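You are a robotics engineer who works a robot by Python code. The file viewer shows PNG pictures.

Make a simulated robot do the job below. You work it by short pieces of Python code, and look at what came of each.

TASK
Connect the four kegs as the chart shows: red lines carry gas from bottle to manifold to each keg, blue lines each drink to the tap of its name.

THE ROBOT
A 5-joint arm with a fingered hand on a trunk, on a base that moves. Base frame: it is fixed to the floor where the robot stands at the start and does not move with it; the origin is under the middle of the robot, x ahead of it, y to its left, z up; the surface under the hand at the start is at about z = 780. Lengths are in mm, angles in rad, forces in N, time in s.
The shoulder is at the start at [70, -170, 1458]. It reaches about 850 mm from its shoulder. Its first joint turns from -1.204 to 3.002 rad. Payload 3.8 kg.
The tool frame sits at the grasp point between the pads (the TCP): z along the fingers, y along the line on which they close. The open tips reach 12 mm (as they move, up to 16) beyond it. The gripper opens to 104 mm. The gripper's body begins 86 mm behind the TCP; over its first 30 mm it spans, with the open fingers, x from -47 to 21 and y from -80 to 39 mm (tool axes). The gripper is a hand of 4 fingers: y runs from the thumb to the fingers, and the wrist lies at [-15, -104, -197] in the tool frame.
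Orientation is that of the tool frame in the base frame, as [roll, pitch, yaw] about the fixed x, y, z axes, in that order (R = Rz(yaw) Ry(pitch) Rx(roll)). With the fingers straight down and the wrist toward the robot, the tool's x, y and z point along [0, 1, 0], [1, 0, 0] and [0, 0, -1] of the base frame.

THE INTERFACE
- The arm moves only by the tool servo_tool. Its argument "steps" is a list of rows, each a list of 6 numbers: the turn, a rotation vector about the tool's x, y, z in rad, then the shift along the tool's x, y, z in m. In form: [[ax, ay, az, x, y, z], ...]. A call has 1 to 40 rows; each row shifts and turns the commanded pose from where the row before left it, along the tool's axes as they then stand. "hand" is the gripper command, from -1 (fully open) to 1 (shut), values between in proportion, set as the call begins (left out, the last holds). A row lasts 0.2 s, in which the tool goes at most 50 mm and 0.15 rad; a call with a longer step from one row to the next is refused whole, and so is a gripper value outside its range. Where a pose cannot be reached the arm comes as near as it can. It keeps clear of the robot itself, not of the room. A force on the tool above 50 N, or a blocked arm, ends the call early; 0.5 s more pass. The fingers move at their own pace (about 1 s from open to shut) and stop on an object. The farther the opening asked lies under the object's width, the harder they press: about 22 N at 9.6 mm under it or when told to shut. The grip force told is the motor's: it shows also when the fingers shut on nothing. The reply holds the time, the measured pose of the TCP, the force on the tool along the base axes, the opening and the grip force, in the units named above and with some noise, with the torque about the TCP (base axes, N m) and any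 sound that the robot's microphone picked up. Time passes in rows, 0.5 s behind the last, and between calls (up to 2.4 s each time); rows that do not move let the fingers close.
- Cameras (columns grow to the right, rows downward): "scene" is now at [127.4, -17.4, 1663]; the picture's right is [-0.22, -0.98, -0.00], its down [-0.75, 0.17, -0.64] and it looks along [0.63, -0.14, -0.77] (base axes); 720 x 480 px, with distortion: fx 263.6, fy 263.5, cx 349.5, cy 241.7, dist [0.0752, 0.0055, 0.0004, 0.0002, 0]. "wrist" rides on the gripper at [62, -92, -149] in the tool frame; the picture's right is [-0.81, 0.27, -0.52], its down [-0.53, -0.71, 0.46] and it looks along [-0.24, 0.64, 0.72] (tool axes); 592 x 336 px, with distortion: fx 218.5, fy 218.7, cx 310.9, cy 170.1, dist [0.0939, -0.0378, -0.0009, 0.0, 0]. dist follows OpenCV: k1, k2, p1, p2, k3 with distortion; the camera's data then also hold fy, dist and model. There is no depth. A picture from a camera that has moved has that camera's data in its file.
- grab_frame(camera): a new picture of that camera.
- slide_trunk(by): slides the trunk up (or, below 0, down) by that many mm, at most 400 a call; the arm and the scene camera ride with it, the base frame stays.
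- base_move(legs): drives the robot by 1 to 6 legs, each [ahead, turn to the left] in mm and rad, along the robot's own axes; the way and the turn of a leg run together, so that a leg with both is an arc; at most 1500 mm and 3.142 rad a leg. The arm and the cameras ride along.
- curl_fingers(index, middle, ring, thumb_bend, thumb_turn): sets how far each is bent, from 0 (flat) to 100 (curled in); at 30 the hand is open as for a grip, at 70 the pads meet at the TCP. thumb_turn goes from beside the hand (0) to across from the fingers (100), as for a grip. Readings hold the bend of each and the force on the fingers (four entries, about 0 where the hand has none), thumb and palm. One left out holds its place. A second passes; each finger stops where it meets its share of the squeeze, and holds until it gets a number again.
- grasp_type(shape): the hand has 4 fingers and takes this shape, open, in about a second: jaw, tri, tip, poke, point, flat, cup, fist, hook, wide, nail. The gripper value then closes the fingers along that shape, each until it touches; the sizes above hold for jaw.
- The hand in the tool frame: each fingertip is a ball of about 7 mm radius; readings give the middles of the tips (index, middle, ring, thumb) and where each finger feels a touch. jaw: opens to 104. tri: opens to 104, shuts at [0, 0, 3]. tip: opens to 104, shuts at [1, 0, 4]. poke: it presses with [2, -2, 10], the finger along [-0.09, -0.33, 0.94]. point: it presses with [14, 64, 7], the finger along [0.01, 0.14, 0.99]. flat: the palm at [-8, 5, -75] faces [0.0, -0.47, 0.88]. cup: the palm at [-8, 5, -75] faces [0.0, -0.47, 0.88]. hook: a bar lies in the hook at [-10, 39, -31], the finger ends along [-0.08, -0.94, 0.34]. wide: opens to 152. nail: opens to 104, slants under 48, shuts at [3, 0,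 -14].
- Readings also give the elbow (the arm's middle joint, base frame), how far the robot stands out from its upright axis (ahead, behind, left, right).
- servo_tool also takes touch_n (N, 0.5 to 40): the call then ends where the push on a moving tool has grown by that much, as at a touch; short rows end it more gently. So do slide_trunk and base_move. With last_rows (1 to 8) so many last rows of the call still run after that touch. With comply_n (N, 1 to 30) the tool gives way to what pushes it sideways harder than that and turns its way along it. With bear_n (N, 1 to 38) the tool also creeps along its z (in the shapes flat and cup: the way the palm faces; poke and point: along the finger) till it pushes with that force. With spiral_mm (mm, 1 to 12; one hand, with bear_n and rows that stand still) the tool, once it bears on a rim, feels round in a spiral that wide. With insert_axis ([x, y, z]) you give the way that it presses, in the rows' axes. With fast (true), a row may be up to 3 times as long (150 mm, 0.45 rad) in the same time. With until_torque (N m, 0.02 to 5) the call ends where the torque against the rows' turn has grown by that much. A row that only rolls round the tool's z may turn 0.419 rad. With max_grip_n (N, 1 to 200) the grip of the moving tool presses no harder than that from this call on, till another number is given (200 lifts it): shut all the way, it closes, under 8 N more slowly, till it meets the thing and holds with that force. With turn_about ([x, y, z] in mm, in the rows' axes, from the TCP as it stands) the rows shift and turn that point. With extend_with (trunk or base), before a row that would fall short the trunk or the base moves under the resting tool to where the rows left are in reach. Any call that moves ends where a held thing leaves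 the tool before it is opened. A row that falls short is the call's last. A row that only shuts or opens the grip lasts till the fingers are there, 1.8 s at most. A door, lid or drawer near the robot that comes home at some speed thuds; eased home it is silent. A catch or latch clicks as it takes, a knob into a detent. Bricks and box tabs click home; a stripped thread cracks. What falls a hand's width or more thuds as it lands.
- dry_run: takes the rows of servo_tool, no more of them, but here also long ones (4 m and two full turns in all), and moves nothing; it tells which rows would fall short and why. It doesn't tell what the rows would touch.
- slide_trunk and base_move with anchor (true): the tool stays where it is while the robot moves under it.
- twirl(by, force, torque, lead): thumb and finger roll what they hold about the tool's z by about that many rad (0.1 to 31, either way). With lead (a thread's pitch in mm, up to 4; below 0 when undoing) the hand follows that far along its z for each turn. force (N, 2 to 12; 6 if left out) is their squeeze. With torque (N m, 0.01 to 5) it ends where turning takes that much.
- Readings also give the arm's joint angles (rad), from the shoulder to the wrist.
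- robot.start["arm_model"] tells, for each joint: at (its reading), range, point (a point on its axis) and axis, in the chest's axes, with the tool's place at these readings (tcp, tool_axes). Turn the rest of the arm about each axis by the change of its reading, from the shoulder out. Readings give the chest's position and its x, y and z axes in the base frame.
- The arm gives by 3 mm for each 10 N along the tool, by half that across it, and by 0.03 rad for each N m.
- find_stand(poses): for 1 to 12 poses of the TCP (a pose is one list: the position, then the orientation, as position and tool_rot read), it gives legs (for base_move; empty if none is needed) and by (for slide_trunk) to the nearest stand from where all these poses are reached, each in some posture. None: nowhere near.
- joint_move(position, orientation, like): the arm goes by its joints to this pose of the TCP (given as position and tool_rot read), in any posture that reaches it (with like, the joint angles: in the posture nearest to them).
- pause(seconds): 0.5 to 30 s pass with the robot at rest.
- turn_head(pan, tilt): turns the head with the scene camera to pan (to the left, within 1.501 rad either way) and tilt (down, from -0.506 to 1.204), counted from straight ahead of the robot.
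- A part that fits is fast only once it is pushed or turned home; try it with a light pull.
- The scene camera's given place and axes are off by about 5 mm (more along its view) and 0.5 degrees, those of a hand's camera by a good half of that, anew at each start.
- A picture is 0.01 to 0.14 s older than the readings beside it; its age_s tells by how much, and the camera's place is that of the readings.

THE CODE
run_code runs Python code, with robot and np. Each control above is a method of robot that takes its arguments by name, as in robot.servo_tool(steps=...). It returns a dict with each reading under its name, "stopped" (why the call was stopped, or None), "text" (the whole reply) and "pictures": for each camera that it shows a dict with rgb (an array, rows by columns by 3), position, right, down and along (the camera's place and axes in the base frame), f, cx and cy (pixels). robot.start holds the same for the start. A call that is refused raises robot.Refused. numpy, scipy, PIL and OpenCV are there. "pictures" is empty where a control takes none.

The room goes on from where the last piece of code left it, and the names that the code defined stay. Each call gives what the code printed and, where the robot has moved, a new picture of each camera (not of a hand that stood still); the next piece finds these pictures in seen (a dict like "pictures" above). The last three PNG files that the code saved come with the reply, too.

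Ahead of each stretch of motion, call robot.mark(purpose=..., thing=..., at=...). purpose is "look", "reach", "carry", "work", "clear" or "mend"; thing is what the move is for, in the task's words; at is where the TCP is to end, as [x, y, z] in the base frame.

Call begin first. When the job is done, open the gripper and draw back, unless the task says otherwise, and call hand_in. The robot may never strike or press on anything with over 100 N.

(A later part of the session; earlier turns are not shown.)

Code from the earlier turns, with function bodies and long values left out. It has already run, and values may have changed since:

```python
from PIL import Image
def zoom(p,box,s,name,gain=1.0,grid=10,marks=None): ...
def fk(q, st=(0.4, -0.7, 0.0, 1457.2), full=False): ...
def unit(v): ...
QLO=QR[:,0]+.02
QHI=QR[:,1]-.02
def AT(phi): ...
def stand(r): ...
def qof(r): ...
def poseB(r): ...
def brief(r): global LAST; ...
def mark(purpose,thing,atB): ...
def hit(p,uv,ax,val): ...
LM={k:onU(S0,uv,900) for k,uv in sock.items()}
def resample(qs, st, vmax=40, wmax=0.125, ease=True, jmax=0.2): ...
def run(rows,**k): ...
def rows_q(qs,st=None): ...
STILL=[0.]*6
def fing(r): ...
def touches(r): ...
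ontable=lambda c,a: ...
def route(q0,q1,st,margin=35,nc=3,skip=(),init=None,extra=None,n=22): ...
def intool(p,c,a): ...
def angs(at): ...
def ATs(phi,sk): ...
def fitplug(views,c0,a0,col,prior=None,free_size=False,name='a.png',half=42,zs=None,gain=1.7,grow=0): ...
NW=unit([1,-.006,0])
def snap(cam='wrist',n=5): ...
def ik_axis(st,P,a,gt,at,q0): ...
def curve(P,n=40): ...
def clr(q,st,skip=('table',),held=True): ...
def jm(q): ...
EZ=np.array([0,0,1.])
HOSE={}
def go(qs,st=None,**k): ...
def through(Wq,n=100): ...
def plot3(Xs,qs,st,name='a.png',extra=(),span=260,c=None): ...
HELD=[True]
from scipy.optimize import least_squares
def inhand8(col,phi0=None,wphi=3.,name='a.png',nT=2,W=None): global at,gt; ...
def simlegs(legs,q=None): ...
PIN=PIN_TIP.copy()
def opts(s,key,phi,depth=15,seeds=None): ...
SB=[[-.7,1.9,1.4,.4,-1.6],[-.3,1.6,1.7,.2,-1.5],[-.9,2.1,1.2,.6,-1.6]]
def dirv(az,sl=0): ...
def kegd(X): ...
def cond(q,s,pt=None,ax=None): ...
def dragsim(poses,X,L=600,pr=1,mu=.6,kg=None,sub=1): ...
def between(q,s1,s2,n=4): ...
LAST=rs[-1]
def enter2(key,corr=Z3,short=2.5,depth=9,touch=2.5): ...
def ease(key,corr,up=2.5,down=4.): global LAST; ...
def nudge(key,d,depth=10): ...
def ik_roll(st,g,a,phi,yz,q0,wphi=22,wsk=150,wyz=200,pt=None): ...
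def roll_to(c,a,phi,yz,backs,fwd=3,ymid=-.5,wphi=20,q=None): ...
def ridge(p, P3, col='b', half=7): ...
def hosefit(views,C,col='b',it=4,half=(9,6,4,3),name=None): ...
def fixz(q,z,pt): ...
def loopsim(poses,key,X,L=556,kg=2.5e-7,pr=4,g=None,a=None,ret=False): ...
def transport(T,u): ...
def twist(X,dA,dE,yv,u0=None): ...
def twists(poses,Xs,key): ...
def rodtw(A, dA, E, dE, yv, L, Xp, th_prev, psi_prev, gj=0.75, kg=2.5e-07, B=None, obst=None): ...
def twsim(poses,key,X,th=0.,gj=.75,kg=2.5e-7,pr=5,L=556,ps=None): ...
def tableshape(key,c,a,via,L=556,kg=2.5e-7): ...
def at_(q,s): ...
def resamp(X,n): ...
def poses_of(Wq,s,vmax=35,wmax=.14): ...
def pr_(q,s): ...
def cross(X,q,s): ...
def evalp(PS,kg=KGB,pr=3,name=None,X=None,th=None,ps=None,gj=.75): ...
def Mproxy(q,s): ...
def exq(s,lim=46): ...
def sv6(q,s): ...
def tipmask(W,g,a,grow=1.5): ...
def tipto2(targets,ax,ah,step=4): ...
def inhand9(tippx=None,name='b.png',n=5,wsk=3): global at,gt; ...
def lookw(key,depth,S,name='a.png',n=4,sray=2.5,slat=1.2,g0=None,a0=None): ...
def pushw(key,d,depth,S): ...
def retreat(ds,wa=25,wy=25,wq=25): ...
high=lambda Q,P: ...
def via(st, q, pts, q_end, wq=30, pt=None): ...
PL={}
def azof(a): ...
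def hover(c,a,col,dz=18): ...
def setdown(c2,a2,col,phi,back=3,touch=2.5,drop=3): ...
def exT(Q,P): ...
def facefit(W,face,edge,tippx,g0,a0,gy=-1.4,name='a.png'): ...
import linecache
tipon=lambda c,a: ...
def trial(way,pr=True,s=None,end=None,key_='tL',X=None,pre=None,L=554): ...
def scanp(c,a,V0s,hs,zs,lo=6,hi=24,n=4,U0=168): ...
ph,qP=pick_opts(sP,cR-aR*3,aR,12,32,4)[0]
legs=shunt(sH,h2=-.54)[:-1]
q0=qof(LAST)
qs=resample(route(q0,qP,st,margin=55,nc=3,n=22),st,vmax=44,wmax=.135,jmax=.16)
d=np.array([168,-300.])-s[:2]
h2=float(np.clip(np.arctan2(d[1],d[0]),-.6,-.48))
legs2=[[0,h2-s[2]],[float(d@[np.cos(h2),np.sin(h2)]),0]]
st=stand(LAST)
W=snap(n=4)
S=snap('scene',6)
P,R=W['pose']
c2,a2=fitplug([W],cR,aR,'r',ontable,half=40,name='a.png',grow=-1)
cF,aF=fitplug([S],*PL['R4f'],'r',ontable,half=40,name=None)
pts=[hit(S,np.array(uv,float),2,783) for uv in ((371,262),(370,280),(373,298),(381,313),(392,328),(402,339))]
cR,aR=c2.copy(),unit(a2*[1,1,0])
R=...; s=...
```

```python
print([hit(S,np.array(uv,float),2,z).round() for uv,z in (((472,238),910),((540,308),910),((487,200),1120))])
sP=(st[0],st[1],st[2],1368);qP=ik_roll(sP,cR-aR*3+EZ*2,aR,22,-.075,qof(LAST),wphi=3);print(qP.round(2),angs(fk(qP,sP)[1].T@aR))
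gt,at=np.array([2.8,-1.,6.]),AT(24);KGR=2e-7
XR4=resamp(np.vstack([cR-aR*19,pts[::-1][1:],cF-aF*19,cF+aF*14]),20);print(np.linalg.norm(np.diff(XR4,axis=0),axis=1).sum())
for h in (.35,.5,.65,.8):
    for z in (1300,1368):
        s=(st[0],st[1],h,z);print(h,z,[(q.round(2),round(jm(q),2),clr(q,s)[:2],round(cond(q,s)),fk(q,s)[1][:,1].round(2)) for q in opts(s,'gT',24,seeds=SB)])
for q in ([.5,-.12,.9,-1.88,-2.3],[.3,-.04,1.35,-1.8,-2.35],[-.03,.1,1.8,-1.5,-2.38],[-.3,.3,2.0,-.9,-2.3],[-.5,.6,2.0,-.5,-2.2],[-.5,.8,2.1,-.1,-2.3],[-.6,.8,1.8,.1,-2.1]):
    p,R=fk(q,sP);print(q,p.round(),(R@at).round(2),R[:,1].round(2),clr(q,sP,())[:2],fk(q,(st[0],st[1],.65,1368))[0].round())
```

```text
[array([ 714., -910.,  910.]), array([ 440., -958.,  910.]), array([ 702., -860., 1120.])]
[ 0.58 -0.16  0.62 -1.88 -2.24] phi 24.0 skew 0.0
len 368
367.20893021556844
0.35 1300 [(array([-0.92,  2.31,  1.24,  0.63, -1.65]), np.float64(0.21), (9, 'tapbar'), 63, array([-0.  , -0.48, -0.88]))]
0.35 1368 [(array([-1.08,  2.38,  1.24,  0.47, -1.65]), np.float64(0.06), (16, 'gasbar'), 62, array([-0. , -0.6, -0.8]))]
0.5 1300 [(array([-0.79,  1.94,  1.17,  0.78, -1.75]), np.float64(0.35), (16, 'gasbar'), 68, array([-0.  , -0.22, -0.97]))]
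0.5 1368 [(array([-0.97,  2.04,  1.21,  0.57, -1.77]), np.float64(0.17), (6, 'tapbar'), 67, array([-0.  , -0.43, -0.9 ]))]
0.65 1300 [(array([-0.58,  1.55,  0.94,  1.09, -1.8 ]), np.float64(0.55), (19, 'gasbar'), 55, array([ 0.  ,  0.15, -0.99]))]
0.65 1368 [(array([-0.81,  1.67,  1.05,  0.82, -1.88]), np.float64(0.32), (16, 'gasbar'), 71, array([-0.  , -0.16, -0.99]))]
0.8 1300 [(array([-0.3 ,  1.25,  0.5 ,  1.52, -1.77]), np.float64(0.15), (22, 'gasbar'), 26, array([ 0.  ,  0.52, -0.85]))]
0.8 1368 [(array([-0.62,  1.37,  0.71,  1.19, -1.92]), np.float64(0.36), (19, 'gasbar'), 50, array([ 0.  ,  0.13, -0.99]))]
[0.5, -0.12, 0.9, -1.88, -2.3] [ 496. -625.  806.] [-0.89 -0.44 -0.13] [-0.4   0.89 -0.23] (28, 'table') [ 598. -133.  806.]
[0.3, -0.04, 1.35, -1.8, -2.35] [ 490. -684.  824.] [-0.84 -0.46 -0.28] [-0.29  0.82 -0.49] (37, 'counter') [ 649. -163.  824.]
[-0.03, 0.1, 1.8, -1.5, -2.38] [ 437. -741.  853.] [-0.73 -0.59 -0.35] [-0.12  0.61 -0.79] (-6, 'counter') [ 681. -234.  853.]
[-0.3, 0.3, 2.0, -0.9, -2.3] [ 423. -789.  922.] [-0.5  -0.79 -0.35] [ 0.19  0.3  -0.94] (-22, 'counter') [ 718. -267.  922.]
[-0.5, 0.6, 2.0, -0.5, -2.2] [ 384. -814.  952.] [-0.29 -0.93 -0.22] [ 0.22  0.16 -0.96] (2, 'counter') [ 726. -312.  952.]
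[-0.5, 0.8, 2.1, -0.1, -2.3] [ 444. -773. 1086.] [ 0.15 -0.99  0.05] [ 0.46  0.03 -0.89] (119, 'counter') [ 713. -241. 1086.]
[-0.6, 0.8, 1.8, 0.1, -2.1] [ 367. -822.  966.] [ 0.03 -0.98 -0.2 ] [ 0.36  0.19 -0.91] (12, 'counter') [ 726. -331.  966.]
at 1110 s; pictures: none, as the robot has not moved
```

```python
sT=(st[0],st[1],.63,1368);qT=opts(sT,'gT',24,depth=-14,seeds=SB)[0];print(qT.round(2),clr(qT,sT))
def ik_pos(s,P_,qref,w=(30,30,30,20,20),q0=None):
    f=lambda q:np.r_[(lambda p,R:p+R@gt)(*fk(q,s))-P_,np.array(w)*(q-qref)]
    return least_squares(f,np.clip(qref if q0 is None else q0,QLO+.1,QHI-.1),bounds=(QLO+.07,QHI-.07)).x
for P_ in ((500,-600,880),(520,-620,920),(520,-640,980),(540,-620,1000)):
    for qr in ([.2,.3,1.4,-1.5,-2.3],[-.2,.6,1.6,-.3,-2.2],[-.2,.5,1.5,.3,-2.1]):
        q=ik_pos(sP,np.array(P_,float),np.array(qr));p,R=fk(q,sP);print(P_,q.round(2),p.round(),(R@at).round(2),R[:,1].round(2),clr(q,sP,())[:2],round(sv6(q,sP)))
```

```text
[-0.71  1.55  1.09  0.89 -1.92] (46, 'gasbar', 18)
(500, -600, 880) [ 0.17 -0.2   1.73 -1.92 -2.13] [ 503. -597.  883.] [-0.86 -0.26 -0.44] [-0.04  0.89 -0.45] (6, 'self') 129
(500, -600, 880) [-0.42 -0.31  1.61  0.08 -2.68] [ 498. -600.  877.] [-0.28 -0.8  -0.53] [ 0.63  0.26 -0.73] (-55, 'self') 87
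(500, -600, 880) [-0.34 -0.31  1.36  0.55 -2.24] [ 499. -597.  880.] [-0.07 -0.64 -0.76] [ 0.91  0.27 -0.3 ] (-62, 'self') 79
(520, -620, 920) [ 0.19 -0.2   1.83 -1.92 -2.13] [ 523. -617.  923.] [-0.81 -0.27 -0.52] [ 0.04  0.86 -0.5 ] (11, 'self') 131
(520, -620, 920) [-0.37 -0.31  1.63  0.14 -2.66] [ 519. -620.  917.] [-0.24 -0.82 -0.51] [ 0.71  0.21 -0.67] (-54, 'self') 87
(520, -620, 920) [-0.3  -0.31  1.41  0.57 -2.24] [ 519. -617.  919.] [-0.01 -0.68 -0.73] [ 0.94  0.24 -0.23] (-59, 'self') 80
(520, -640, 980) [ 0.17 -0.19  2.07 -1.92 -2.12] [ 523. -637.  982.] [-0.72 -0.28 -0.63] [ 0.18  0.81 -0.56] (10, 'self') 126
(520, -640, 980) [-0.35 -0.31  1.67  0.3  -2.63] [ 519. -640.  977.] [-0.2  -0.86 -0.48] [ 0.84  0.1  -0.54] (-53, 'self') 88
(520, -640, 980) [-0.28 -0.31  1.49  0.65 -2.23] [ 520. -636.  979.] [ 0.06 -0.75 -0.66] [ 0.98  0.17 -0.11] (-55, 'self') 84
(540, -620, 1000) [ 0.19 -0.25  2.09 -1.92 -2.12] [ 543. -618. 1002.] [-0.68 -0.26 -0.69] [ 0.22  0.83 -0.52] (-1, 'self') 123
(540, -620, 1000) [-0.08 -0.31  2.22 -1.38 -1.98] [ 540. -623. 1001.] [-0.44 -0.13 -0.89] [ 0.61  0.68 -0.4 ] (-35, 'self') 96
(540, -620, 1000) [-0.15 -0.31  1.26  0.9  -2.7 ] [ 539. -621.  995.] [-0.15 -0.94 -0.3 ] [ 0.96 -0.06 -0.29] (-53, 'self') 77
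at 1110 s; pictures: none, as the robot has not moved
```

```python
for h in (.65,.7,.75,.8):
    s=(st[0],st[1],h,1398);print(h,[(q.round(2),round(jm(q),2),clr(q,s)[:2],round(cond(q,s)),fk(q,s)[1][:,1].round(2)) for q in opts(s,'gT',24,seeds=SB)])
s1=(st[0],st[1],st[2],1398);sT=(st[0],st[1],.72,1398);qT=opts(sT,'gT',24,depth=-14,seeds=SB)[0]
qN=ik_axis(sT,LM['gT']-NW*(27+60)+[0,0,6],NW,gt,at,qT)[0]
def exT(Q,P): return np.r_[np.maximum(0,np.minimum(1085-P[:,2],(P[:,0]-660)*1.5))*1.0,np.maximum(0,np.minimum(P[:,1]+490,(P[:,0]-690)*1.5))*1.]
B=route(qP,qN,sT,margin=40,nc=5,extra=exT,init=[[.2,0,1.2,-1.7,-2.3],[-.3,.2,1.6,-.9,-2.3],[-.7,.5,1.7,0,-2.2],[-.8,.9,1.5,.5,-2.1],[-.8,1.2,1.3,.7,-2.0]],n=30)
for q in B[::10]: p,R=fk(q,sT);print(q.round(2),(p+R@gt).round(),(R@at).round(2),R[:,1].round(2),clr(q,sT,())[:2],round(sv6(q,sT)))
PS=between(qP,sP,s1,1)+between(qP,s1,sT,16)+poses_of(list(B[::6])+[qN,qT],sT)
Xs=dragsim(PS,XR4,L=372,pr=3,kg=KGR)
plot3(Xs[::2]+[Xs[-1]],[qT],sT,span=330,c=(680,-400,960),extra=[curve(HOSE[k],45) for k in ('R1','R3','B3')])
```

```text
0.65 [(array([-0.91,  1.74,  1.1 ,  0.69, -1.89]), np.float64(0.22), (14, 'tapbar'), 71, array([-0.  , -0.3 , -0.95]))]
0.7 [(array([-0.86,  1.62,  1.02,  0.79, -1.92]), np.float64(0.28), (16, 'gasbar'), 69, array([-0.  , -0.21, -0.98]))]
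0.75 [(array([-0.8 ,  1.51,  0.92,  0.91, -1.94]), np.float64(0.33), (17, 'gasbar'), 63, array([-0.  , -0.12, -0.99]))]
0.8 [(array([-0.74,  1.42,  0.81,  1.03, -1.96]), np.float64(0.39), (17, 'gasbar'), 56, array([-0.  , -0.03, -1.  ]))]
[ 0.58 -0.16  0.62 -1.88 -2.24] [ 540. -118.  819.] [ 0.11 -0.99  0.  ] [-0.99 -0.11 -0.08] (42, 'table') 39
[ 0.45 -0.11  1.02 -1.79 -2.19] [ 611. -100.  832.] [ 0.01 -0.98 -0.19] [-0.93  0.06 -0.37] (46, 'self') 76
[ 0.26 -0.08  1.35 -1.53 -2.21] [650. -90. 837.] [ 0.06 -0.9  -0.43] [-0.78  0.23 -0.59] (43, 'self') 115
[ 0.04 -0.06  1.56 -1.16 -2.24] [ 664. -102.  839.] [ 0.2  -0.79 -0.58] [-0.59  0.38 -0.71] (40, 'self') 129
[-0.18 -0.02  1.65 -0.72 -2.27] [ 667. -137.  846.] [ 0.37 -0.69 -0.62] [-0.38  0.5  -0.78] (39, 'table') 107
[-0.35  0.08  1.64 -0.23 -2.3 ] [ 667. -186.  868.] [ 0.59 -0.59 -0.55] [-0.17  0.57 -0.8 ] (49, 'table') 92
[-0.47  0.23  1.56  0.29 -2.34] [ 663. -238.  911.] [ 0.82 -0.45 -0.36] [ 0.01  0.64 -0.77] (75, 'table') 84
[-0.53  0.43  1.44  0.78 -2.39] [ 654. -294.  968.] [ 0.96 -0.25 -0.1 ] [ 0.12  0.71 -0.7 ] (92, 'table') 89
[-0.56  0.65  1.29  1.21 -2.42] [ 650. -355. 1024.] [ 0.99 -0.03  0.15] [ 0.12  0.76 -0.64] (94, 'kegT') 107
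[-0.57  0.86  1.12  1.51 -2.4 ] [ 664. -417. 1069.] [0.94 0.17 0.29] [ 0.06  0.76 -0.65] (94, 'kegT') 120
[-0.57  1.02  0.94  1.65 -2.32] [ 700. -468. 1094.] [0.93 0.27 0.26] [ 0.01  0.67 -0.74] (79, 'kegT') 127
[-0.54  1.11  0.8   1.58 -2.15] [ 758. -503. 1094.] [0.97 0.2  0.11] [-0.01  0.54 -0.84] (65, 'kegT') 135
[ 467. -587.  819.] [-0.9  -0.44  0.  ] My 9 Mflat 0 tail [ 837. -590.  784.] az -22 sl 1 hand 19 (43, 'self')
[ 525. -512.  819.] [-0.78 -0.63  0.  ] My 11 Mflat -14 tail [ 862. -596.  784.] az -37 sl 0 hand 21 (43, 'self')
[ 564. -426.  819.] [-0.61 -0.79  0.  ] My 16 Mflat -38 tail [ 831. -603.  784.] az -51 sl 1 hand 26 (43, 'self')
[ 582. -333.  819.] [-0.42 -0.91  0.  ] My 16 Mflat -38 tail [ 755. -521.  785.] az -89 sl 1 hand 26 (31, 'kegG')
[ 578. -238.  819.] [-0.2  -0.98  0.  ] My 16 Mflat -38 tail [ 765. -399.  785.] az -82 sl 1 hand 26 (38, 'kegC')
[ 553. -147.  819.] [ 0.03 -1.    0.  ] My 16 Mflat -38 tail [ 785. -249.  785.] az -65 sl 1 hand 26 (43, 'self')
[ 595. -105.  830.] [ 0.02 -0.99 -0.13] My 21 Mflat -18 tail [ 757. -206.  785.] az -86 sl 0 hand 24 (45, 'self')
[643. -91. 836.] [ 0.04 -0.92 -0.38] My 27 Mflat -4 tail [ 750. -203.  785.] az -97 sl 0 hand 23 (45, 'self')
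[ 663. -100.  839.] [ 0.18 -0.8  -0.57] My 30 Mflat 9 tail [ 749. -200.  784.] az -98 sl 0 hand 21 (42, 'self')
[ 667. -145.  848.] [ 0.41 -0.67 -0.62] My 24 Mflat 20 tail [ 753. -195.  784.] az -92 sl 1 hand 18 (50, 'self')
[ 666. -204.  881.] [ 0.68 -0.55 -0.49] My 6 Mflat 28 tail [ 758. -188.  783.] az -63 sl 1 hand 13 (77, 'self')
[ 659. -263.  936.] [ 0.9  -0.37 -0.25] My -8 Mflat 31 tail [ 753. -173.  782.] az -16 sl 4 hand 10 (101, 'self')
[ 651. -327. 1000.] [ 0.99 -0.13  0.05] My -15 Mflat 36 tail [ 717. -169.  782.] az 23 sl 19 hand 8 (106, 'kegG')
[ 660. -407. 1063.] [0.95 0.14 0.27] My -13 Mflat 29 tail [ 587. -242.  783.] az 67 sl 40 hand 10 (89, 'kegT')
[ 718. -482. 1097.] [0.94 0.27 0.21] My -13 Mflat 27 tail [ 531. -453.  784.] az 134 sl 69 hand 10 (75, 'kegT')
[ 817. -507. 1090.] [1.   0.04 0.01] My -18 Mflat 30 tail [ 627. -515.  785.] az -177 sl 77 hand 9 (41, 'kegT')
[ 877. -512. 1089.] [ 1.   -0.05  0.02] My -7 Mflat 34 tail [ 684. -503.  785.] az 178 sl 77 hand 10 (46, 'gasbar')
[ 877. -506. 1083.] [ 1.   -0.01 -0.  ] My -2 Mflat 32 tail [ 682. -503.  784.] az 178 sl 78 hand 12 (46, 'gasbar')
at 1110 s; pictures: a.png
```

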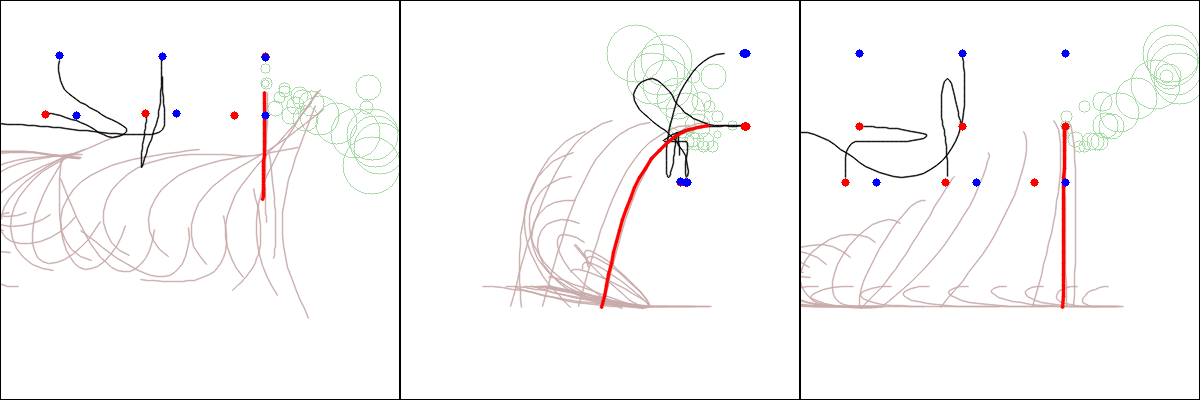

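```python
pm,Rm=poseB(LAST);pf,Rf=fk(qof(LAST),st);off=(pf+Rf@PIN)-(pm+Rm@PIN);print(off.round(1))
qP=ik_roll(sP,cR-aR*3+EZ*2+off,aR,22,-.075,qof(LAST),wphi=3)
mark('reach','the red gas line for TONIC',cR+EZ*18)
r=go(resample(through([qof(LAST),qP]),st,vmax=12,wmax=.06),hand=.44)
c2,a2=hover(cR,aR,'r')
```

```text
[-1.6 -1.1 -0.3]
t=1110.8 stop=None P=[ 469.3 -583.4  882.4] F=[-0.6  0.6 -0.3] T=[ 0.04 -0.03  0.04] w=28.8 gf=0.1 q=[ 0.567 -0.155  0.639 -1.888 -2.241] st=[ 170.216 -301.166   -0.506 1456.9  ]
    ["joints allow a turn about the tool's z of: [0.0, 0.0]"]
   seen [ 465.7 -587.1  788. ] -155.2 [ 1.4  0.  91.1] phi 24.0 skew 1.0 0.4
t=1112.2 stop=None P=[ 469.4 -584.3  809.6] F=[ 0.1 -0.4  0.6] T=[-0.02 -0.04 -0.01] w=28.8 gf=0.1 q=[ 0.569 -0.157  0.639 -1.89  -2.241] st=[ 170.125 -299.666   -0.506 1382.9  ]
   plug [ 466.8 -586.4  788. ] -154.0 pinch-target [-0.6 -1.2 17.7] phi 24.0 skew -0.2 [-0.435  0.897 -0.075] 1.0
at 1112 s; pictures: scene, wrist, b.png
```

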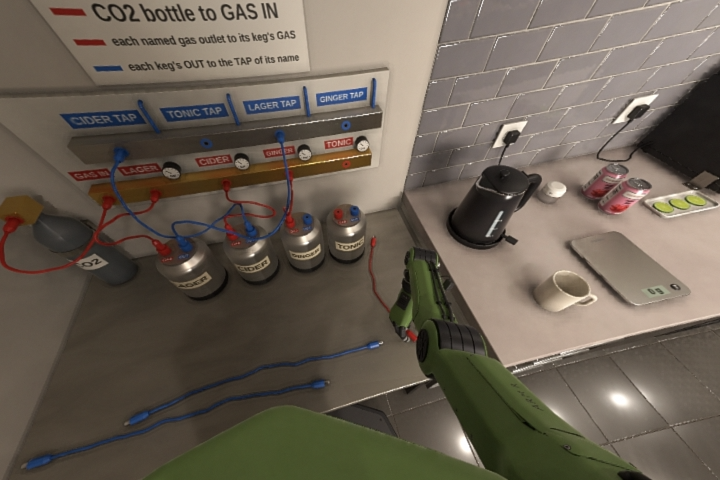

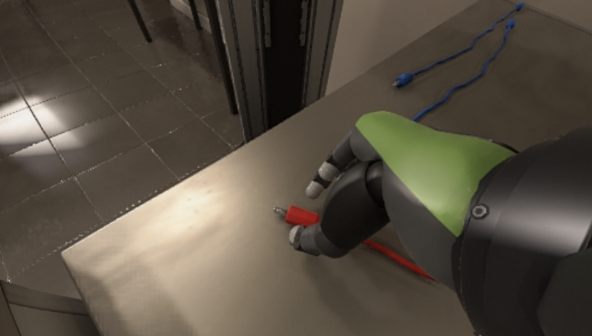

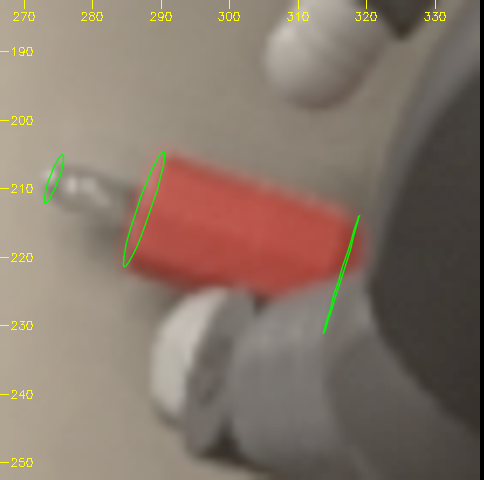

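```python
def lower(c2,a2,col,touch=2.5,zend=785):
    P,R=hover.W['pose'];z0=(P+R@PIN)[2]
    r=robot.slide_trunk(by=-float(z0-zend),touch_n=touch);brief(r);P,R=poseB(LAST)
    print('   pinch point',(P+R@PIN).round(1),angs(R.T@a2),'y',R[:,1].round(3));fing(r)
    W=snap(n=3);cc,aa=fitplug([W],c2,a2,col,ontable,half=34,name='a.png',grow=-2);g_,a_=intool(W,cc,aa);print('   plug in tool',g_.round(1),angs(a_),'offset',round((g_[2]-3.3)*a_[0]-(g_[0]-.3)*a_[2],1),touches(r));return g_,a_
mark('reach','the red gas line for TONIC',c2)
g_,a_=lower(c2,a2,'r')
```

```text
t=1113.9 stop=the force on the tool changed by as much as was asked; the commanded pose is now the measured one P=[ 468.6 -584.2  793.1] F=[ 0.2 -0.3  1.6] T=[ 0.02  0.01 -0.01] w=28.4 gf=0.1 q=[ 0.571 -0.157  0.628 -1.881 -2.241] st=[ 170.4   -300.235   -0.506 1370.8  ]
    ['touch: [[-5.2, 23.1, 10.8], -, -, -]', 'stopped: the force on the tool changed by as much as was asked; the commanded pose is now the measured one']
   pinch point [ 467.4 -585.5  790.3] phi 24.1 skew -0.2 y [-0.435  0.897 -0.074]
   tips [[0.4, 21.2, 4.1], [-9.1, -3.2, -47.3], [-24.7, -7.2, -55.9], [0.0, -21.6, 3.1]] forces [0.9, 0.0, 0.1, 0.1, 0.0, 0.0] bend [58.0, 93.0, 95.0, 59.0, 100.0]
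   plug in tool [ 0.3 -1.   5.8] phi 24.2 skew -0.3 offset 2.3 [array([-5.2, 23.1, 10.8]), None, None, None]
at 1114 s; pictures: scene, wrist, a.png
```

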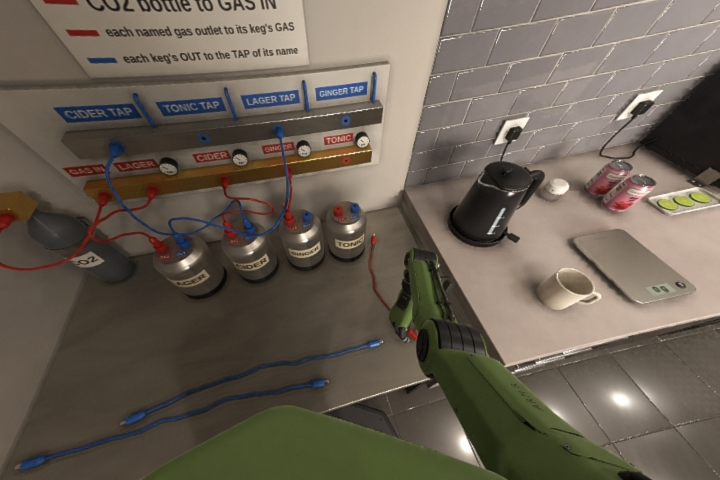

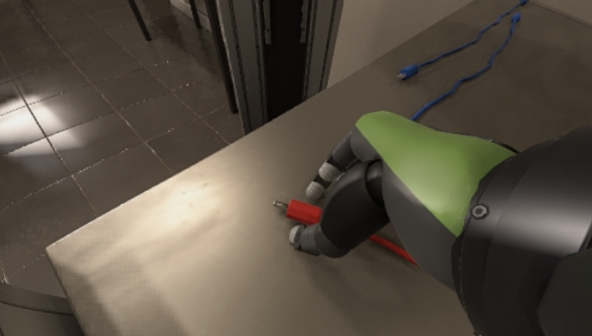

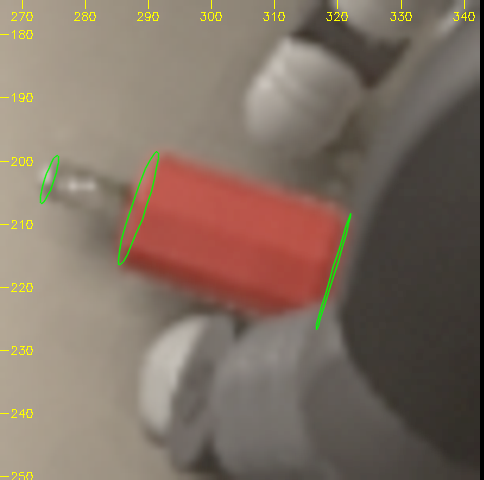

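```python
st=stand(LAST);q0=qof(LAST);p,R=fk(q0,st)
q1=ik_roll(st,p+R@PIN-a2*1.8+EZ*.3,a2,24,R[2,1],q0,wphi=3)
r=run(rows_q([q0,q1])+[STILL]*4,hand=1);fing(r);HELD[0]=True
gt,at=np.array([2,-1,6.5]),ATs(24,0);inhand8('r',24,2,nT=0)
```

```text
t=1115.4 stop=None P=[ 471.4 -584.   795.2] F=[ 0.6 -0.8  3.1] T=[ 0.01  0.01 -0.02] w=10.0 gf=12.8 q=[ 0.576 -0.157  0.621 -1.881 -2.238] st=[ 169.94  -299.79    -0.506 1370.8  ]
    ['mean force: [0.04, -0.16, 0.66]', 'touch: [[1.0, 5.7, 4.4], -, -, [-1.1, -8.3, 3.4]]', "joints allow a turn about the tool's z of: [0.0, 0.0]"]
   tips [[2.7, 9.7, 2.8], [-9.4, -3.2, -51.9], [-24.9, -6.0, -60.9], [-0.9, -11.6, 2.0]] forces [17.5, 0.0, 0.1, 0.0, 17.6, 0.0] bend [69.0, 96.0, 99.0, 65.0, 100.0]
   in hand [ 0.1 -0.8 11.7] phi 24.2 skew -1.6 offset 7.7 ym -0.9 cost 20.2 tip px [271.7 205.6] 17.5 [2.7, 9.7, 2.8] [-0.9, -11.6, 2.0]
at 1115 s; pictures: scene, wrist, a.png
```

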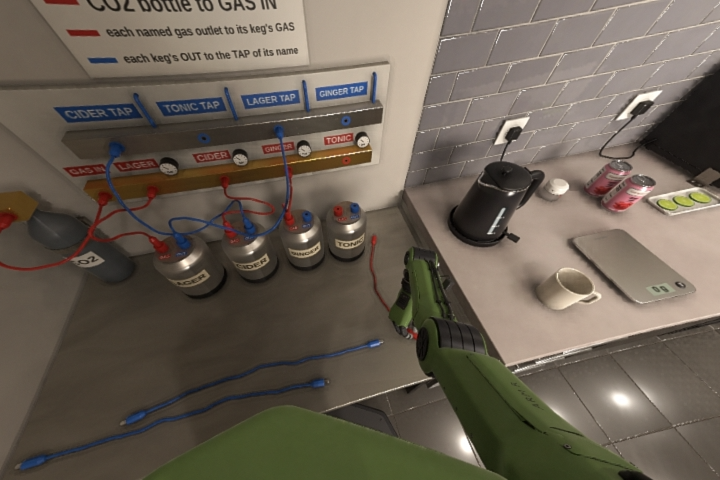

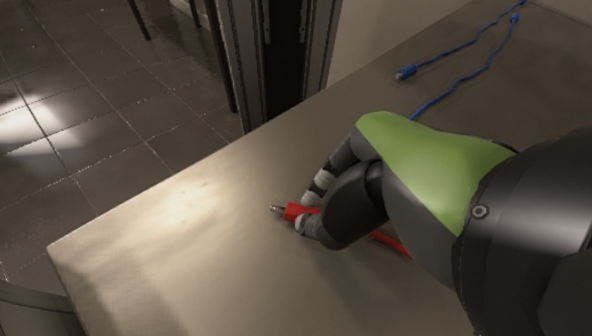

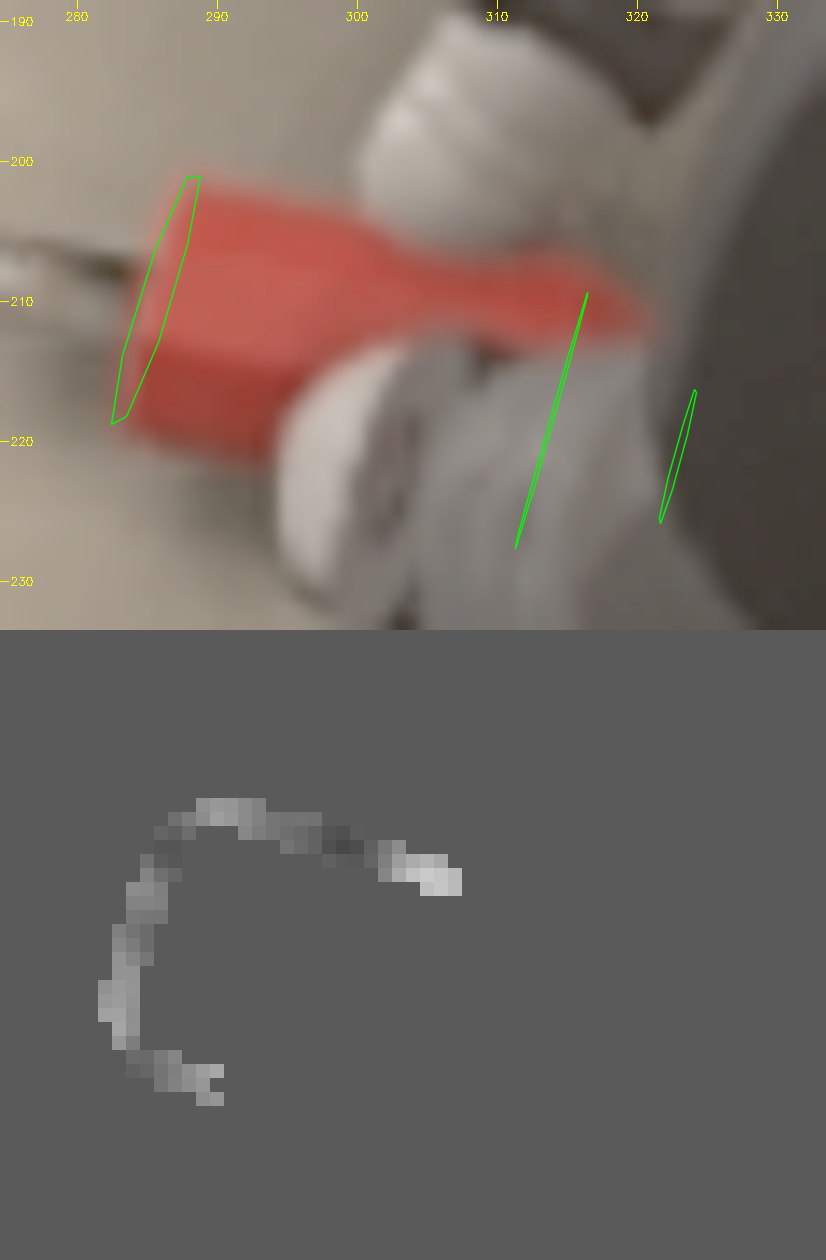

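```python
mark('mend','the red gas line for TONIC: seat the pinch lower',poseB(LAST)[0]-EZ*2)
r=run([STILL]*3,hand=.58);fing(r);HELD[0]=False
r=robot.slide_trunk(by=-4.,touch_n=1.5);brief(r);fing(r)
W=snap(n=3);cc,aa=fitplug([W],c2,a2,'r',ontable,half=34,name='a.png',grow=-2);g_,a_=intool(W,cc,aa);print(cc.round(1),azof(aa),W['pose'][0].round(1),'   plug in tool',g_.round(1),angs(a_),'offset',round((g_[2]-3.3)*a_[0]-(g_[0]-.3)*a_[2],1),touches(r))
```

```text
t=1117.2 stop=None P=[ 470.3 -583.6  794.6] F=[ 0.6 -0.3  0.3] T=[0.01 0.01 0.02] w=20.8 gf=0.1 q=[ 0.576 -0.157  0.618 -1.876 -2.239] st=[ 170.275 -300.05    -0.506 1370.7  ]
    ['mean force: [0.03, 0.12, 1.58]', "joints allow a turn about the tool's z of: [0.0, 0.0]"]
   tips [[-0.1, 17.7, 4.3], [-7.4, -3.7, -48.3], [-25.5, -7.2, -55.5], [-0.4, -19.2, 2.7]] forces [0.0, 0.0, 0.0, 0.0, 0.1, 0.0] bend [61.0, 93.0, 95.0, 62.0, 100.0]
t=1118.0 stop=the force on the tool changed by as much as was asked; the commanded pose is now the measured one P=[ 470.2 -583.3  794.1] F=[ 0.2 -0.1 -0.7] T=[-0.01 -0.01  0.  ] w=20.8 gf=0.1 q=[ 0.576 -0.157  0.616 -1.874 -2.239] st=[ 170.275 -300.05    -0.506 1370.6  ]
    ['stopped: the force on the tool changed by as much as was asked; the commanded pose is now the measured one']
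   tips [[-0.1, 17.7, 4.3], [-8.3, -2.7, -47.5], [-25.5, -7.2, -55.5], [-0.4, -19.2, 2.7]] forces [0.2, 0.0, 0.0, 0.0, 0.0, 0.0] bend [61.0, 93.0, 95.0, 62.0, 100.0]
[ 465.8 -588.7  788. ] -153.7 [ 470.1 -585.9  793. ]    plug in tool [ 2.7 -0.2  6.7] phi 24.1 skew -0.4 offset 2.2 []
at 1118 s; pictures: scene, wrist, a.png
```

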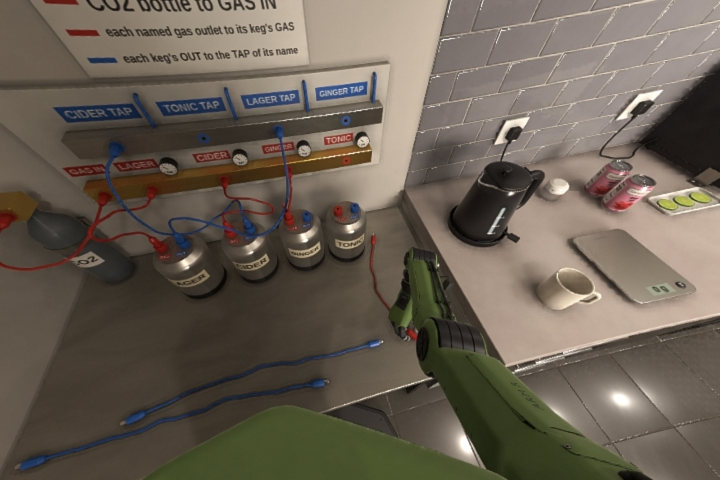

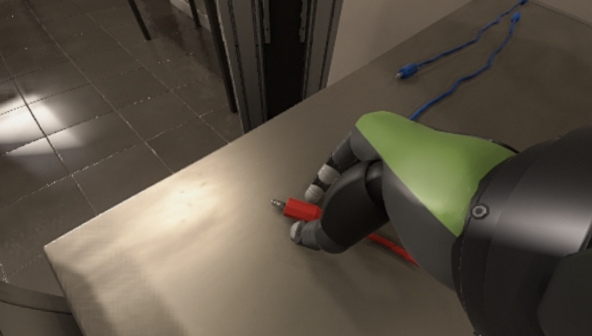

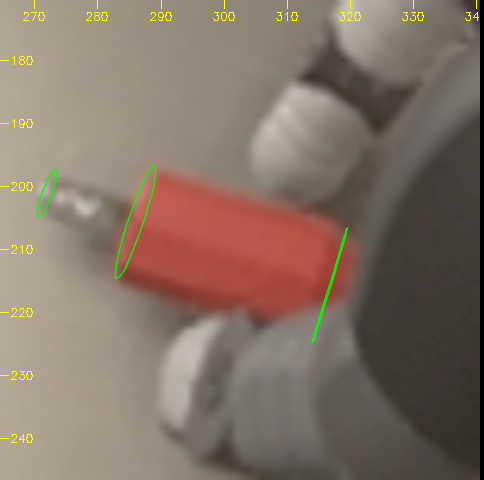

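```python
st=stand(LAST);q0=qof(LAST);p,R=fk(q0,st);pp=p+R@PIN;print(pp)
for dz in (0,-10,-20):
  s=(st[0],st[1],st[2],st[3]+dz)
  for az in (-154,-150,-146):
    for yz in (-.03,0,.02):
        q=ik_roll(s,pp,dirv(az),22,yz,q0,wphi=3);p1,R1=fk(q,s);print(dz,az,yz,q.round(2),angs(R1.T@dirv(az)),round(R1[2,1],3),(p1+R1@PIN-pp).round(1),round(jm(q),2),round(sv6(q,s)))
```

```text
[ 469.337 -584.491  791.325]
0 -154 -0.03 [ 0.7  -0.16  0.34 -1.79 -2.23] phi 26.9 skew 0.9 -0.043 [-1.1  0.5  0.9] -0.01 18
0 -154 0 [ 0.7  -0.16  0.34 -1.79 -2.25] phi 26.7 skew 1.8 -0.026 [-2.4  1.   1.9] -0.01 17
0 -154 0.02 [ 0.71 -0.16  0.33 -1.8  -2.26] phi 26.6 skew 2.4 -0.016 [-3.3  1.3  2.6] -0.02 17
0 -150 -0.03 [ 0.59 -0.16  0.59 -1.88 -2.33] phi 22.0 skew -0.0 -0.03 [ 0. -0. -0.] 0.1 37
0 -150 0 [ 0.71 -0.16  0.32 -1.79 -2.31] phi 24.8 skew 0.4 -0.006 [-0.5  0.2  0.4] -0.03 16
0 -150 0.02 [ 0.71 -0.16  0.32 -1.79 -2.32] phi 24.6 skew 1.0 0.005 [-1.5  0.6  1.2] -0.03 16
0 -146 -0.03 [ 0.51 -0.15  0.77 -1.94 -2.45] phi 16.6 skew -0.0 -0.03 [ 0. -0. -0.] 0.05 52
0 -146 0 [ 0.57 -0.15  0.63 -1.91 -2.43] phi 18.8 skew -0.0 0.0 [ 0. -0. -0.] 0.08 40
0 -146 0.02 [ 0.63 -0.15  0.49 -1.87 -2.41] phi 20.6 skew -0.0 0.02 [ 0. -0. -0.] 0.12 29
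-10 -154 -0.03 [ 0.71 -0.16  0.36 -1.82 -2.21] phi 28.3 skew 0.3 -0.035 [-0.4  0.2  0.3] 0.01 18
-10 -154 0 [ 0.71 -0.16  0.35 -1.83 -2.23] phi 28.1 skew 1.3 -0.018 [-1.7  0.6  1.3] -0.0 18
-10 -154 0.02 [ 0.71 -0.16  0.34 -1.84 -2.24] phi 27.9 skew 1.9 -0.007 [-2.5  1.   1.9] -0.01 18
-10 -150 -0.03 [ 0.56 -0.16  0.69 -1.95 -2.34] phi 21.6 skew -0.1 -0.029 [ 0.2 -0.1 -0.3] 0.04 45
-10 -150 0 [ 0.65 -0.16  0.49 -1.89 -2.31] phi 24.4 skew 0.0 -0.0 [-0.  0.  0.] 0.09 29
-10 -150 0.02 [ 0.72 -0.16  0.33 -1.83 -2.3 ] phi 25.9 skew 0.4 0.014 [-0.6  0.2  0.4] -0.02 17
-10 -146 -0.03 [ 0.54 -0.15  0.72 -1.95 -2.42] phi 18.5 skew -0.9 -0.018 [ 2.5 -0.9 -3.2] 0.04 48
-10 -146 0 [ 0.57 -0.15  0.66 -1.95 -2.42] phi 19.5 skew -0.4 0.006 [ 1.1 -0.4 -1.4] 0.04 43
-10 -146 0.02 [ 0.59 -0.16  0.62 -1.95 -2.42] phi 20.0 skew -0.1 0.021 [ 0.2 -0.1 -0.2] 0.04 40
-20 -154 -0.03 [ 0.64 -0.16  0.52 -1.93 -2.21] phi 27.9 skew 0.0 -0.03 [-0.  0.  0.] 0.06 31
-20 -154 0 [ 0.72 -0.16  0.36 -1.87 -2.21] phi 29.4 skew 0.8 -0.01 [-1.   0.4  0.7] 0.01 19
-20 -154 0.02 [ 0.72 -0.16  0.35 -1.87 -2.22] phi 29.3 skew 1.4 0.001 [-1.8  0.6  1.3] 0.0 19
-20 -150 -0.03 [ 0.61 -0.16  0.6  -1.95 -2.29] phi 24.4 skew -1.1 -0.015 [ 2.1 -0.8 -2.2] 0.04 38
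-20 -150 0 [ 0.63 -0.16  0.56 -1.95 -2.3 ] phi 24.9 skew -0.4 0.005 [ 0.7 -0.3 -0.7] 0.04 34
-20 -150 0.02 [ 0.66 -0.16  0.48 -1.93 -2.3 ] phi 25.8 skew 0.0 0.02 [-0.  0.  0.] 0.06 28
-20 -146 -0.03 [ 0.6  -0.16  0.62 -1.95 -2.37] phi 21.4 skew -2.1 -0.0 [ 4.6 -1.8 -5.2] 0.04 40
-20 -146 0 [ 0.62 -0.16  0.57 -1.95 -2.38] phi 22.0 skew -1.5 0.021 [ 3.1 -1.2 -3.3] 0.04 35
-20 -146 0.02 [ 0.64 -0.16  0.54 -1.95 -2.38] phi 22.4 skew -1.0 0.035 [ 2.1 -0.8 -2.1] 0.04 33
at 1118 s; pictures: none, as the robot has not moved
```

```python
q1=ik_roll(st,pp-EZ*1.3,dirv(-148),21,.005,q0,wphi=3);print(q1.round(2),angs(fk(q1,st)[1].T@dirv(-148)),fk(q1,st)[1][2,1])
r=run(rows_q(np.linspace(q0,q1,3))+[STILL]*2,hand=.64);fing(r)
W=snap(n=3);cc,aa=fitplug([W],cc,aa,'r',ontable,half=34,name='a.png',grow=-2);g_,a_=intool(W,cc,aa);print(cc.round(1),azof(aa),W['pose'][0].round(1),W['pose'][1][:,1].round(3),'   plug in tool',g_.round(1),angs(a_),'offset',round((g_[2]-3.3)*a_[0]-(g_[0]-.3)*a_[2],1),touches(r))
```

```text
[ 0.67 -0.16  0.4  -1.82 -2.36] phi 22.7 skew 0.0 0.0049778452822406526
t=1119.3 stop=None P=[ 471.  -583.5  792.9] F=[0.1 0.9 2. ] T=[-0.06 -0.03  0.  ] w=18.0 gf=0.2 q=[ 0.674 -0.157  0.401 -1.82  -2.358] st=[ 170.214 -300.36    -0.506 1369.7  ]
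    ['mean force: [-0.07, 0.12, 1.29]', 'touch: [-, -, -, [-4.9, -19.4, 12.1]]', "joints allow a turn about the tool's z of: [0.0, 0.0]"]
   tips [[0.7, 16.4, 3.7], [-9.6, -2.9, -47.5], [-24.9, -7.3, -54.9], [-0.9, -16.5, 3.5]] forces [0.1, 0.1, 0.0, 0.0, 1.2, 0.1] bend [63.0, 93.0, 95.0, 63.0, 100.0]
[ 464.5 -587.7  788. ] -154.1 [ 470.  -585.5  792.8] [-0.531  0.848  0.005]    plug in tool [3.4 1.  6.7] phi 22.8 skew 6.1 offset 1.9 [None, None, None, array([ -4.9, -19.4,  12.1])]
at 1119 s; pictures: scene, wrist, a.png
```

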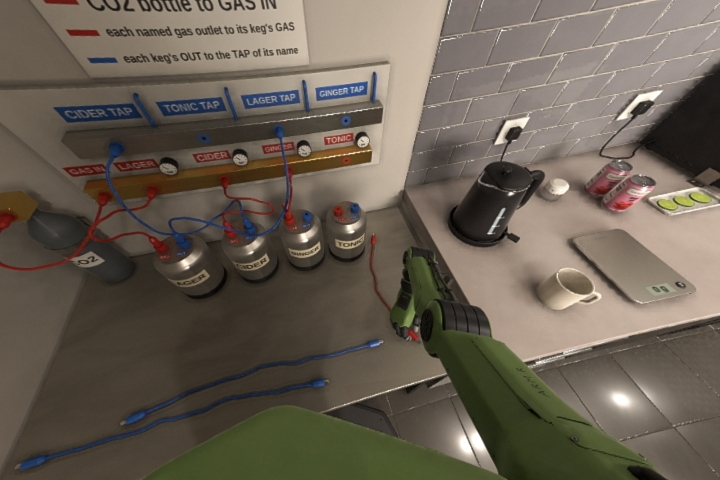

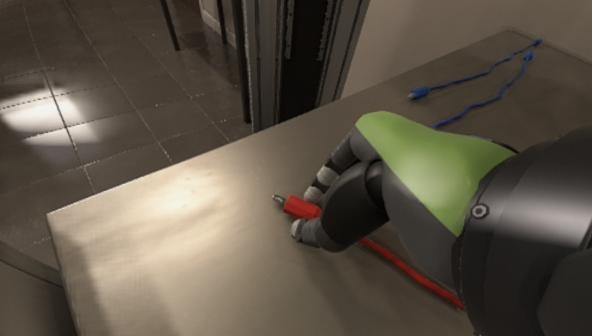

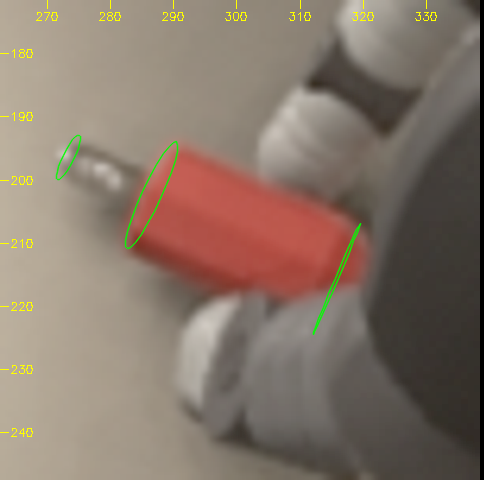

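```python
mark('reach','the red gas line for TONIC',poseB(LAST)[0])
r=run([STILL]*5,hand=1);fing(r);HELD[0]=True
gt,at=np.array([3.2,-.7,6.5]),ATs(22.8,3);inhand8('r',22.8,2,nT=0)
```

```text
t=1121.0 stop=None P=[ 470.6 -583.6  792.7] F=[-0.5  0.5  0.1] T=[-0.03  0.02 -0.01] w=14.2 gf=9.8 q=[ 0.672 -0.157  0.405 -1.822 -2.358] st=[ 170.252 -300.657   -0.506 1369.7  ]
    ['mean force: [0.0, 0.01, 0.23]', 'touch: [[0.9, 7.7, 3.6], -, -, [1.4, -8.4, 2.8]]', "joints allow a turn about the tool's z of: [0.0, 0.0]"]
   tips [[1.4, 12.8, 2.2], [-8.5, -2.5, -56.9], [-25.3, -4.9, -65.1], [0.8, -13.6, 2.9]] forces [8.2, 0.0, 0.0, 0.1, 8.2, 0.0] bend [66.0, 100.0, 100.0, 65.0, 100.0]
   in hand [3.7 0.1 6.2] phi 25.0 skew 7.1 offset 1.2 ym -0.1 cost 14.5 tip px [273.1 197.1] 8.2 [1.4, 12.8, 2.2] [0.8, -13.6, 2.9]
at 1121 s; pictures: scene, wrist, a.png
```

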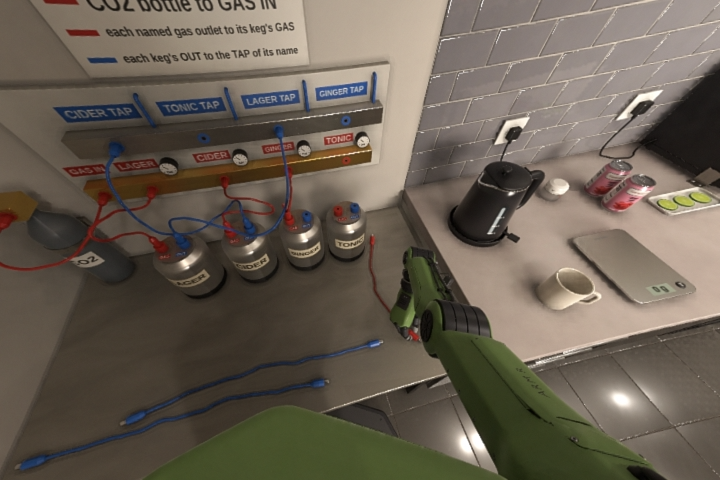

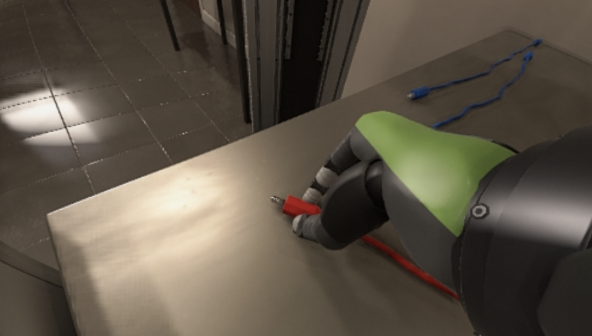

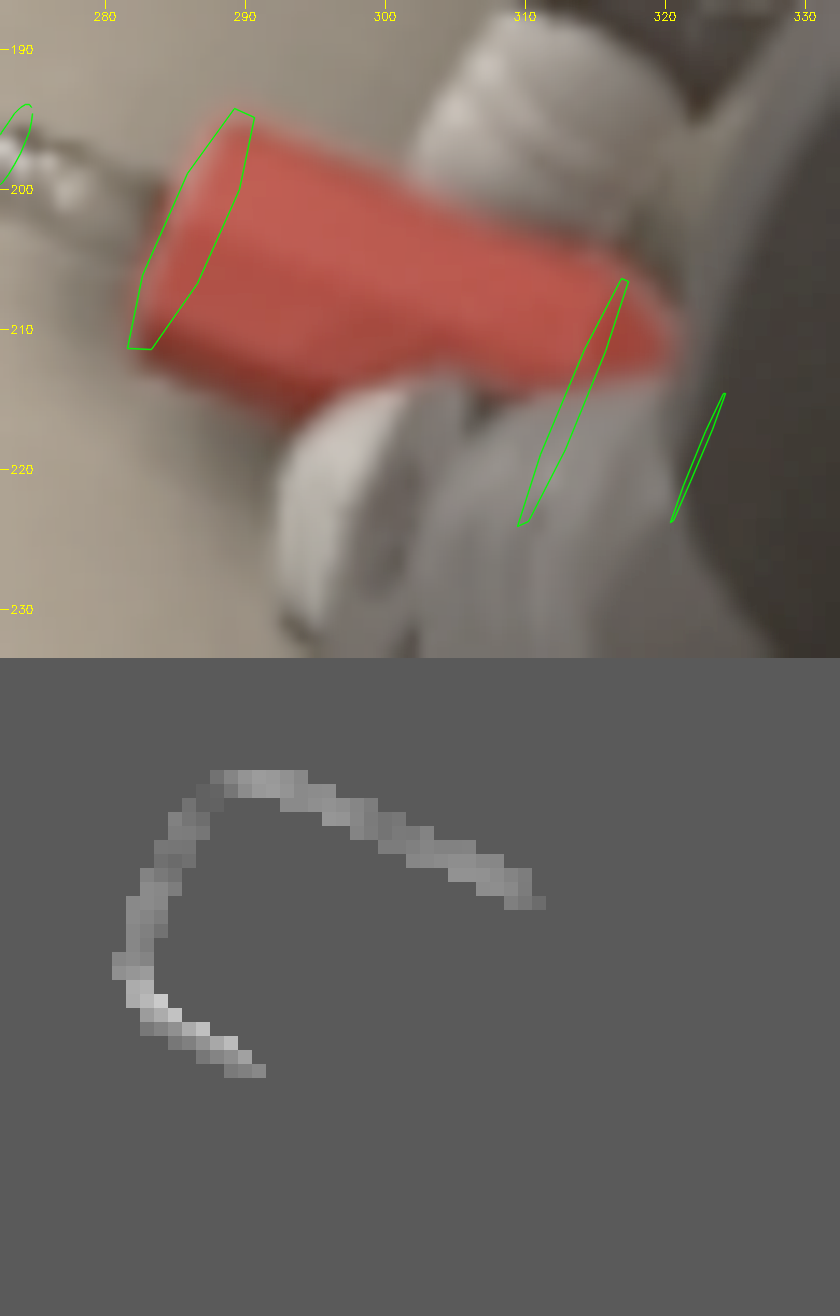

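```python
r=robot.pause(seconds=.5);LAST=r;fing(r)
if r['finger forces'][0]<15:
    r=run([[0,0,0,0,0,-.0003]]*2,hand=.66);fing(r)
    r=run([STILL]*4,hand=1);fing(r)
inhand8('r',23,2,nT=0)
```

```text
tips [[1.4, 12.8, 2.2], [-9.7, -2.9, -57.9], [-24.9, -5.7, -66.2], [0.8, -13.6, 2.9]] forces [8.3, 0.0, 0.0, 0.0, 8.2, 0.0] bend [66.0, 100.0, 100.0, 65.0, 100.0]
t=1122.2 stop=None P=[ 470.7 -583.7  792.8] F=[-0.5 -0.4  0.9] T=[-0.01 -0.02  0.  ] w=15.8 gf=0.1 q=[ 0.672 -0.157  0.405 -1.822 -2.358] st=[ 170.265 -300.757   -0.506 1369.7  ]
    ['touch: [[1.8, 7.3, 4.7], -, -, [-1.5, -8.7, 4.7]]', "joints allow a turn about the tool's z of: [0.0, 0.0]"]
   tips [[0.8, 16.1, 4.0], [-9.7, -2.9, -57.9], [-24.9, -5.7, -66.2], [1.5, -15.2, 2.4]] forces [0.4, 0.1, 0.0, 0.0, 0.5, 0.0] bend [64.0, 100.0, 100.0, 64.0, 100.0]
t=1123.5 stop=None P=[ 470.7 -583.6  792.6] F=[0.6 0.4 0.1] T=[ 0.02  0.   -0.03] w=14.4 gf=9.8 q=[ 0.672 -0.157  0.405 -1.822 -2.358] st=[ 170.277 -300.856   -0.506 1369.6  ]
    ['mean force: [0.04, 0.26, 0.07]', 'touch: [[1.1, 7.6, 3.0], -, -, [1.3, -6.4, 2.2]]', "joints allow a turn about the tool's z of: [0.0, 0.0]"]
   tips [[0.7, 12.6, 2.8], [-7.7, -3.7, -55.0], [-25.0, -6.7, -62.1], [1.3, -12.3, 1.4]] forces [8.1, 0.1, 0.1, 0.0, 8.2, 0.1] bend [66.0, 98.0, 100.0, 65.0, 100.0]
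   in hand [3.6 0.8 6.8] phi 24.6 skew 5.5 offset 1.8 ym 0.6 cost 11.3 tip px [272.8 197.3] 8.1 [0.7, 12.6, 2.8] [1.3, -12.3, 1.4]
at 1124 s; pictures: scene, wrist, a.png
```

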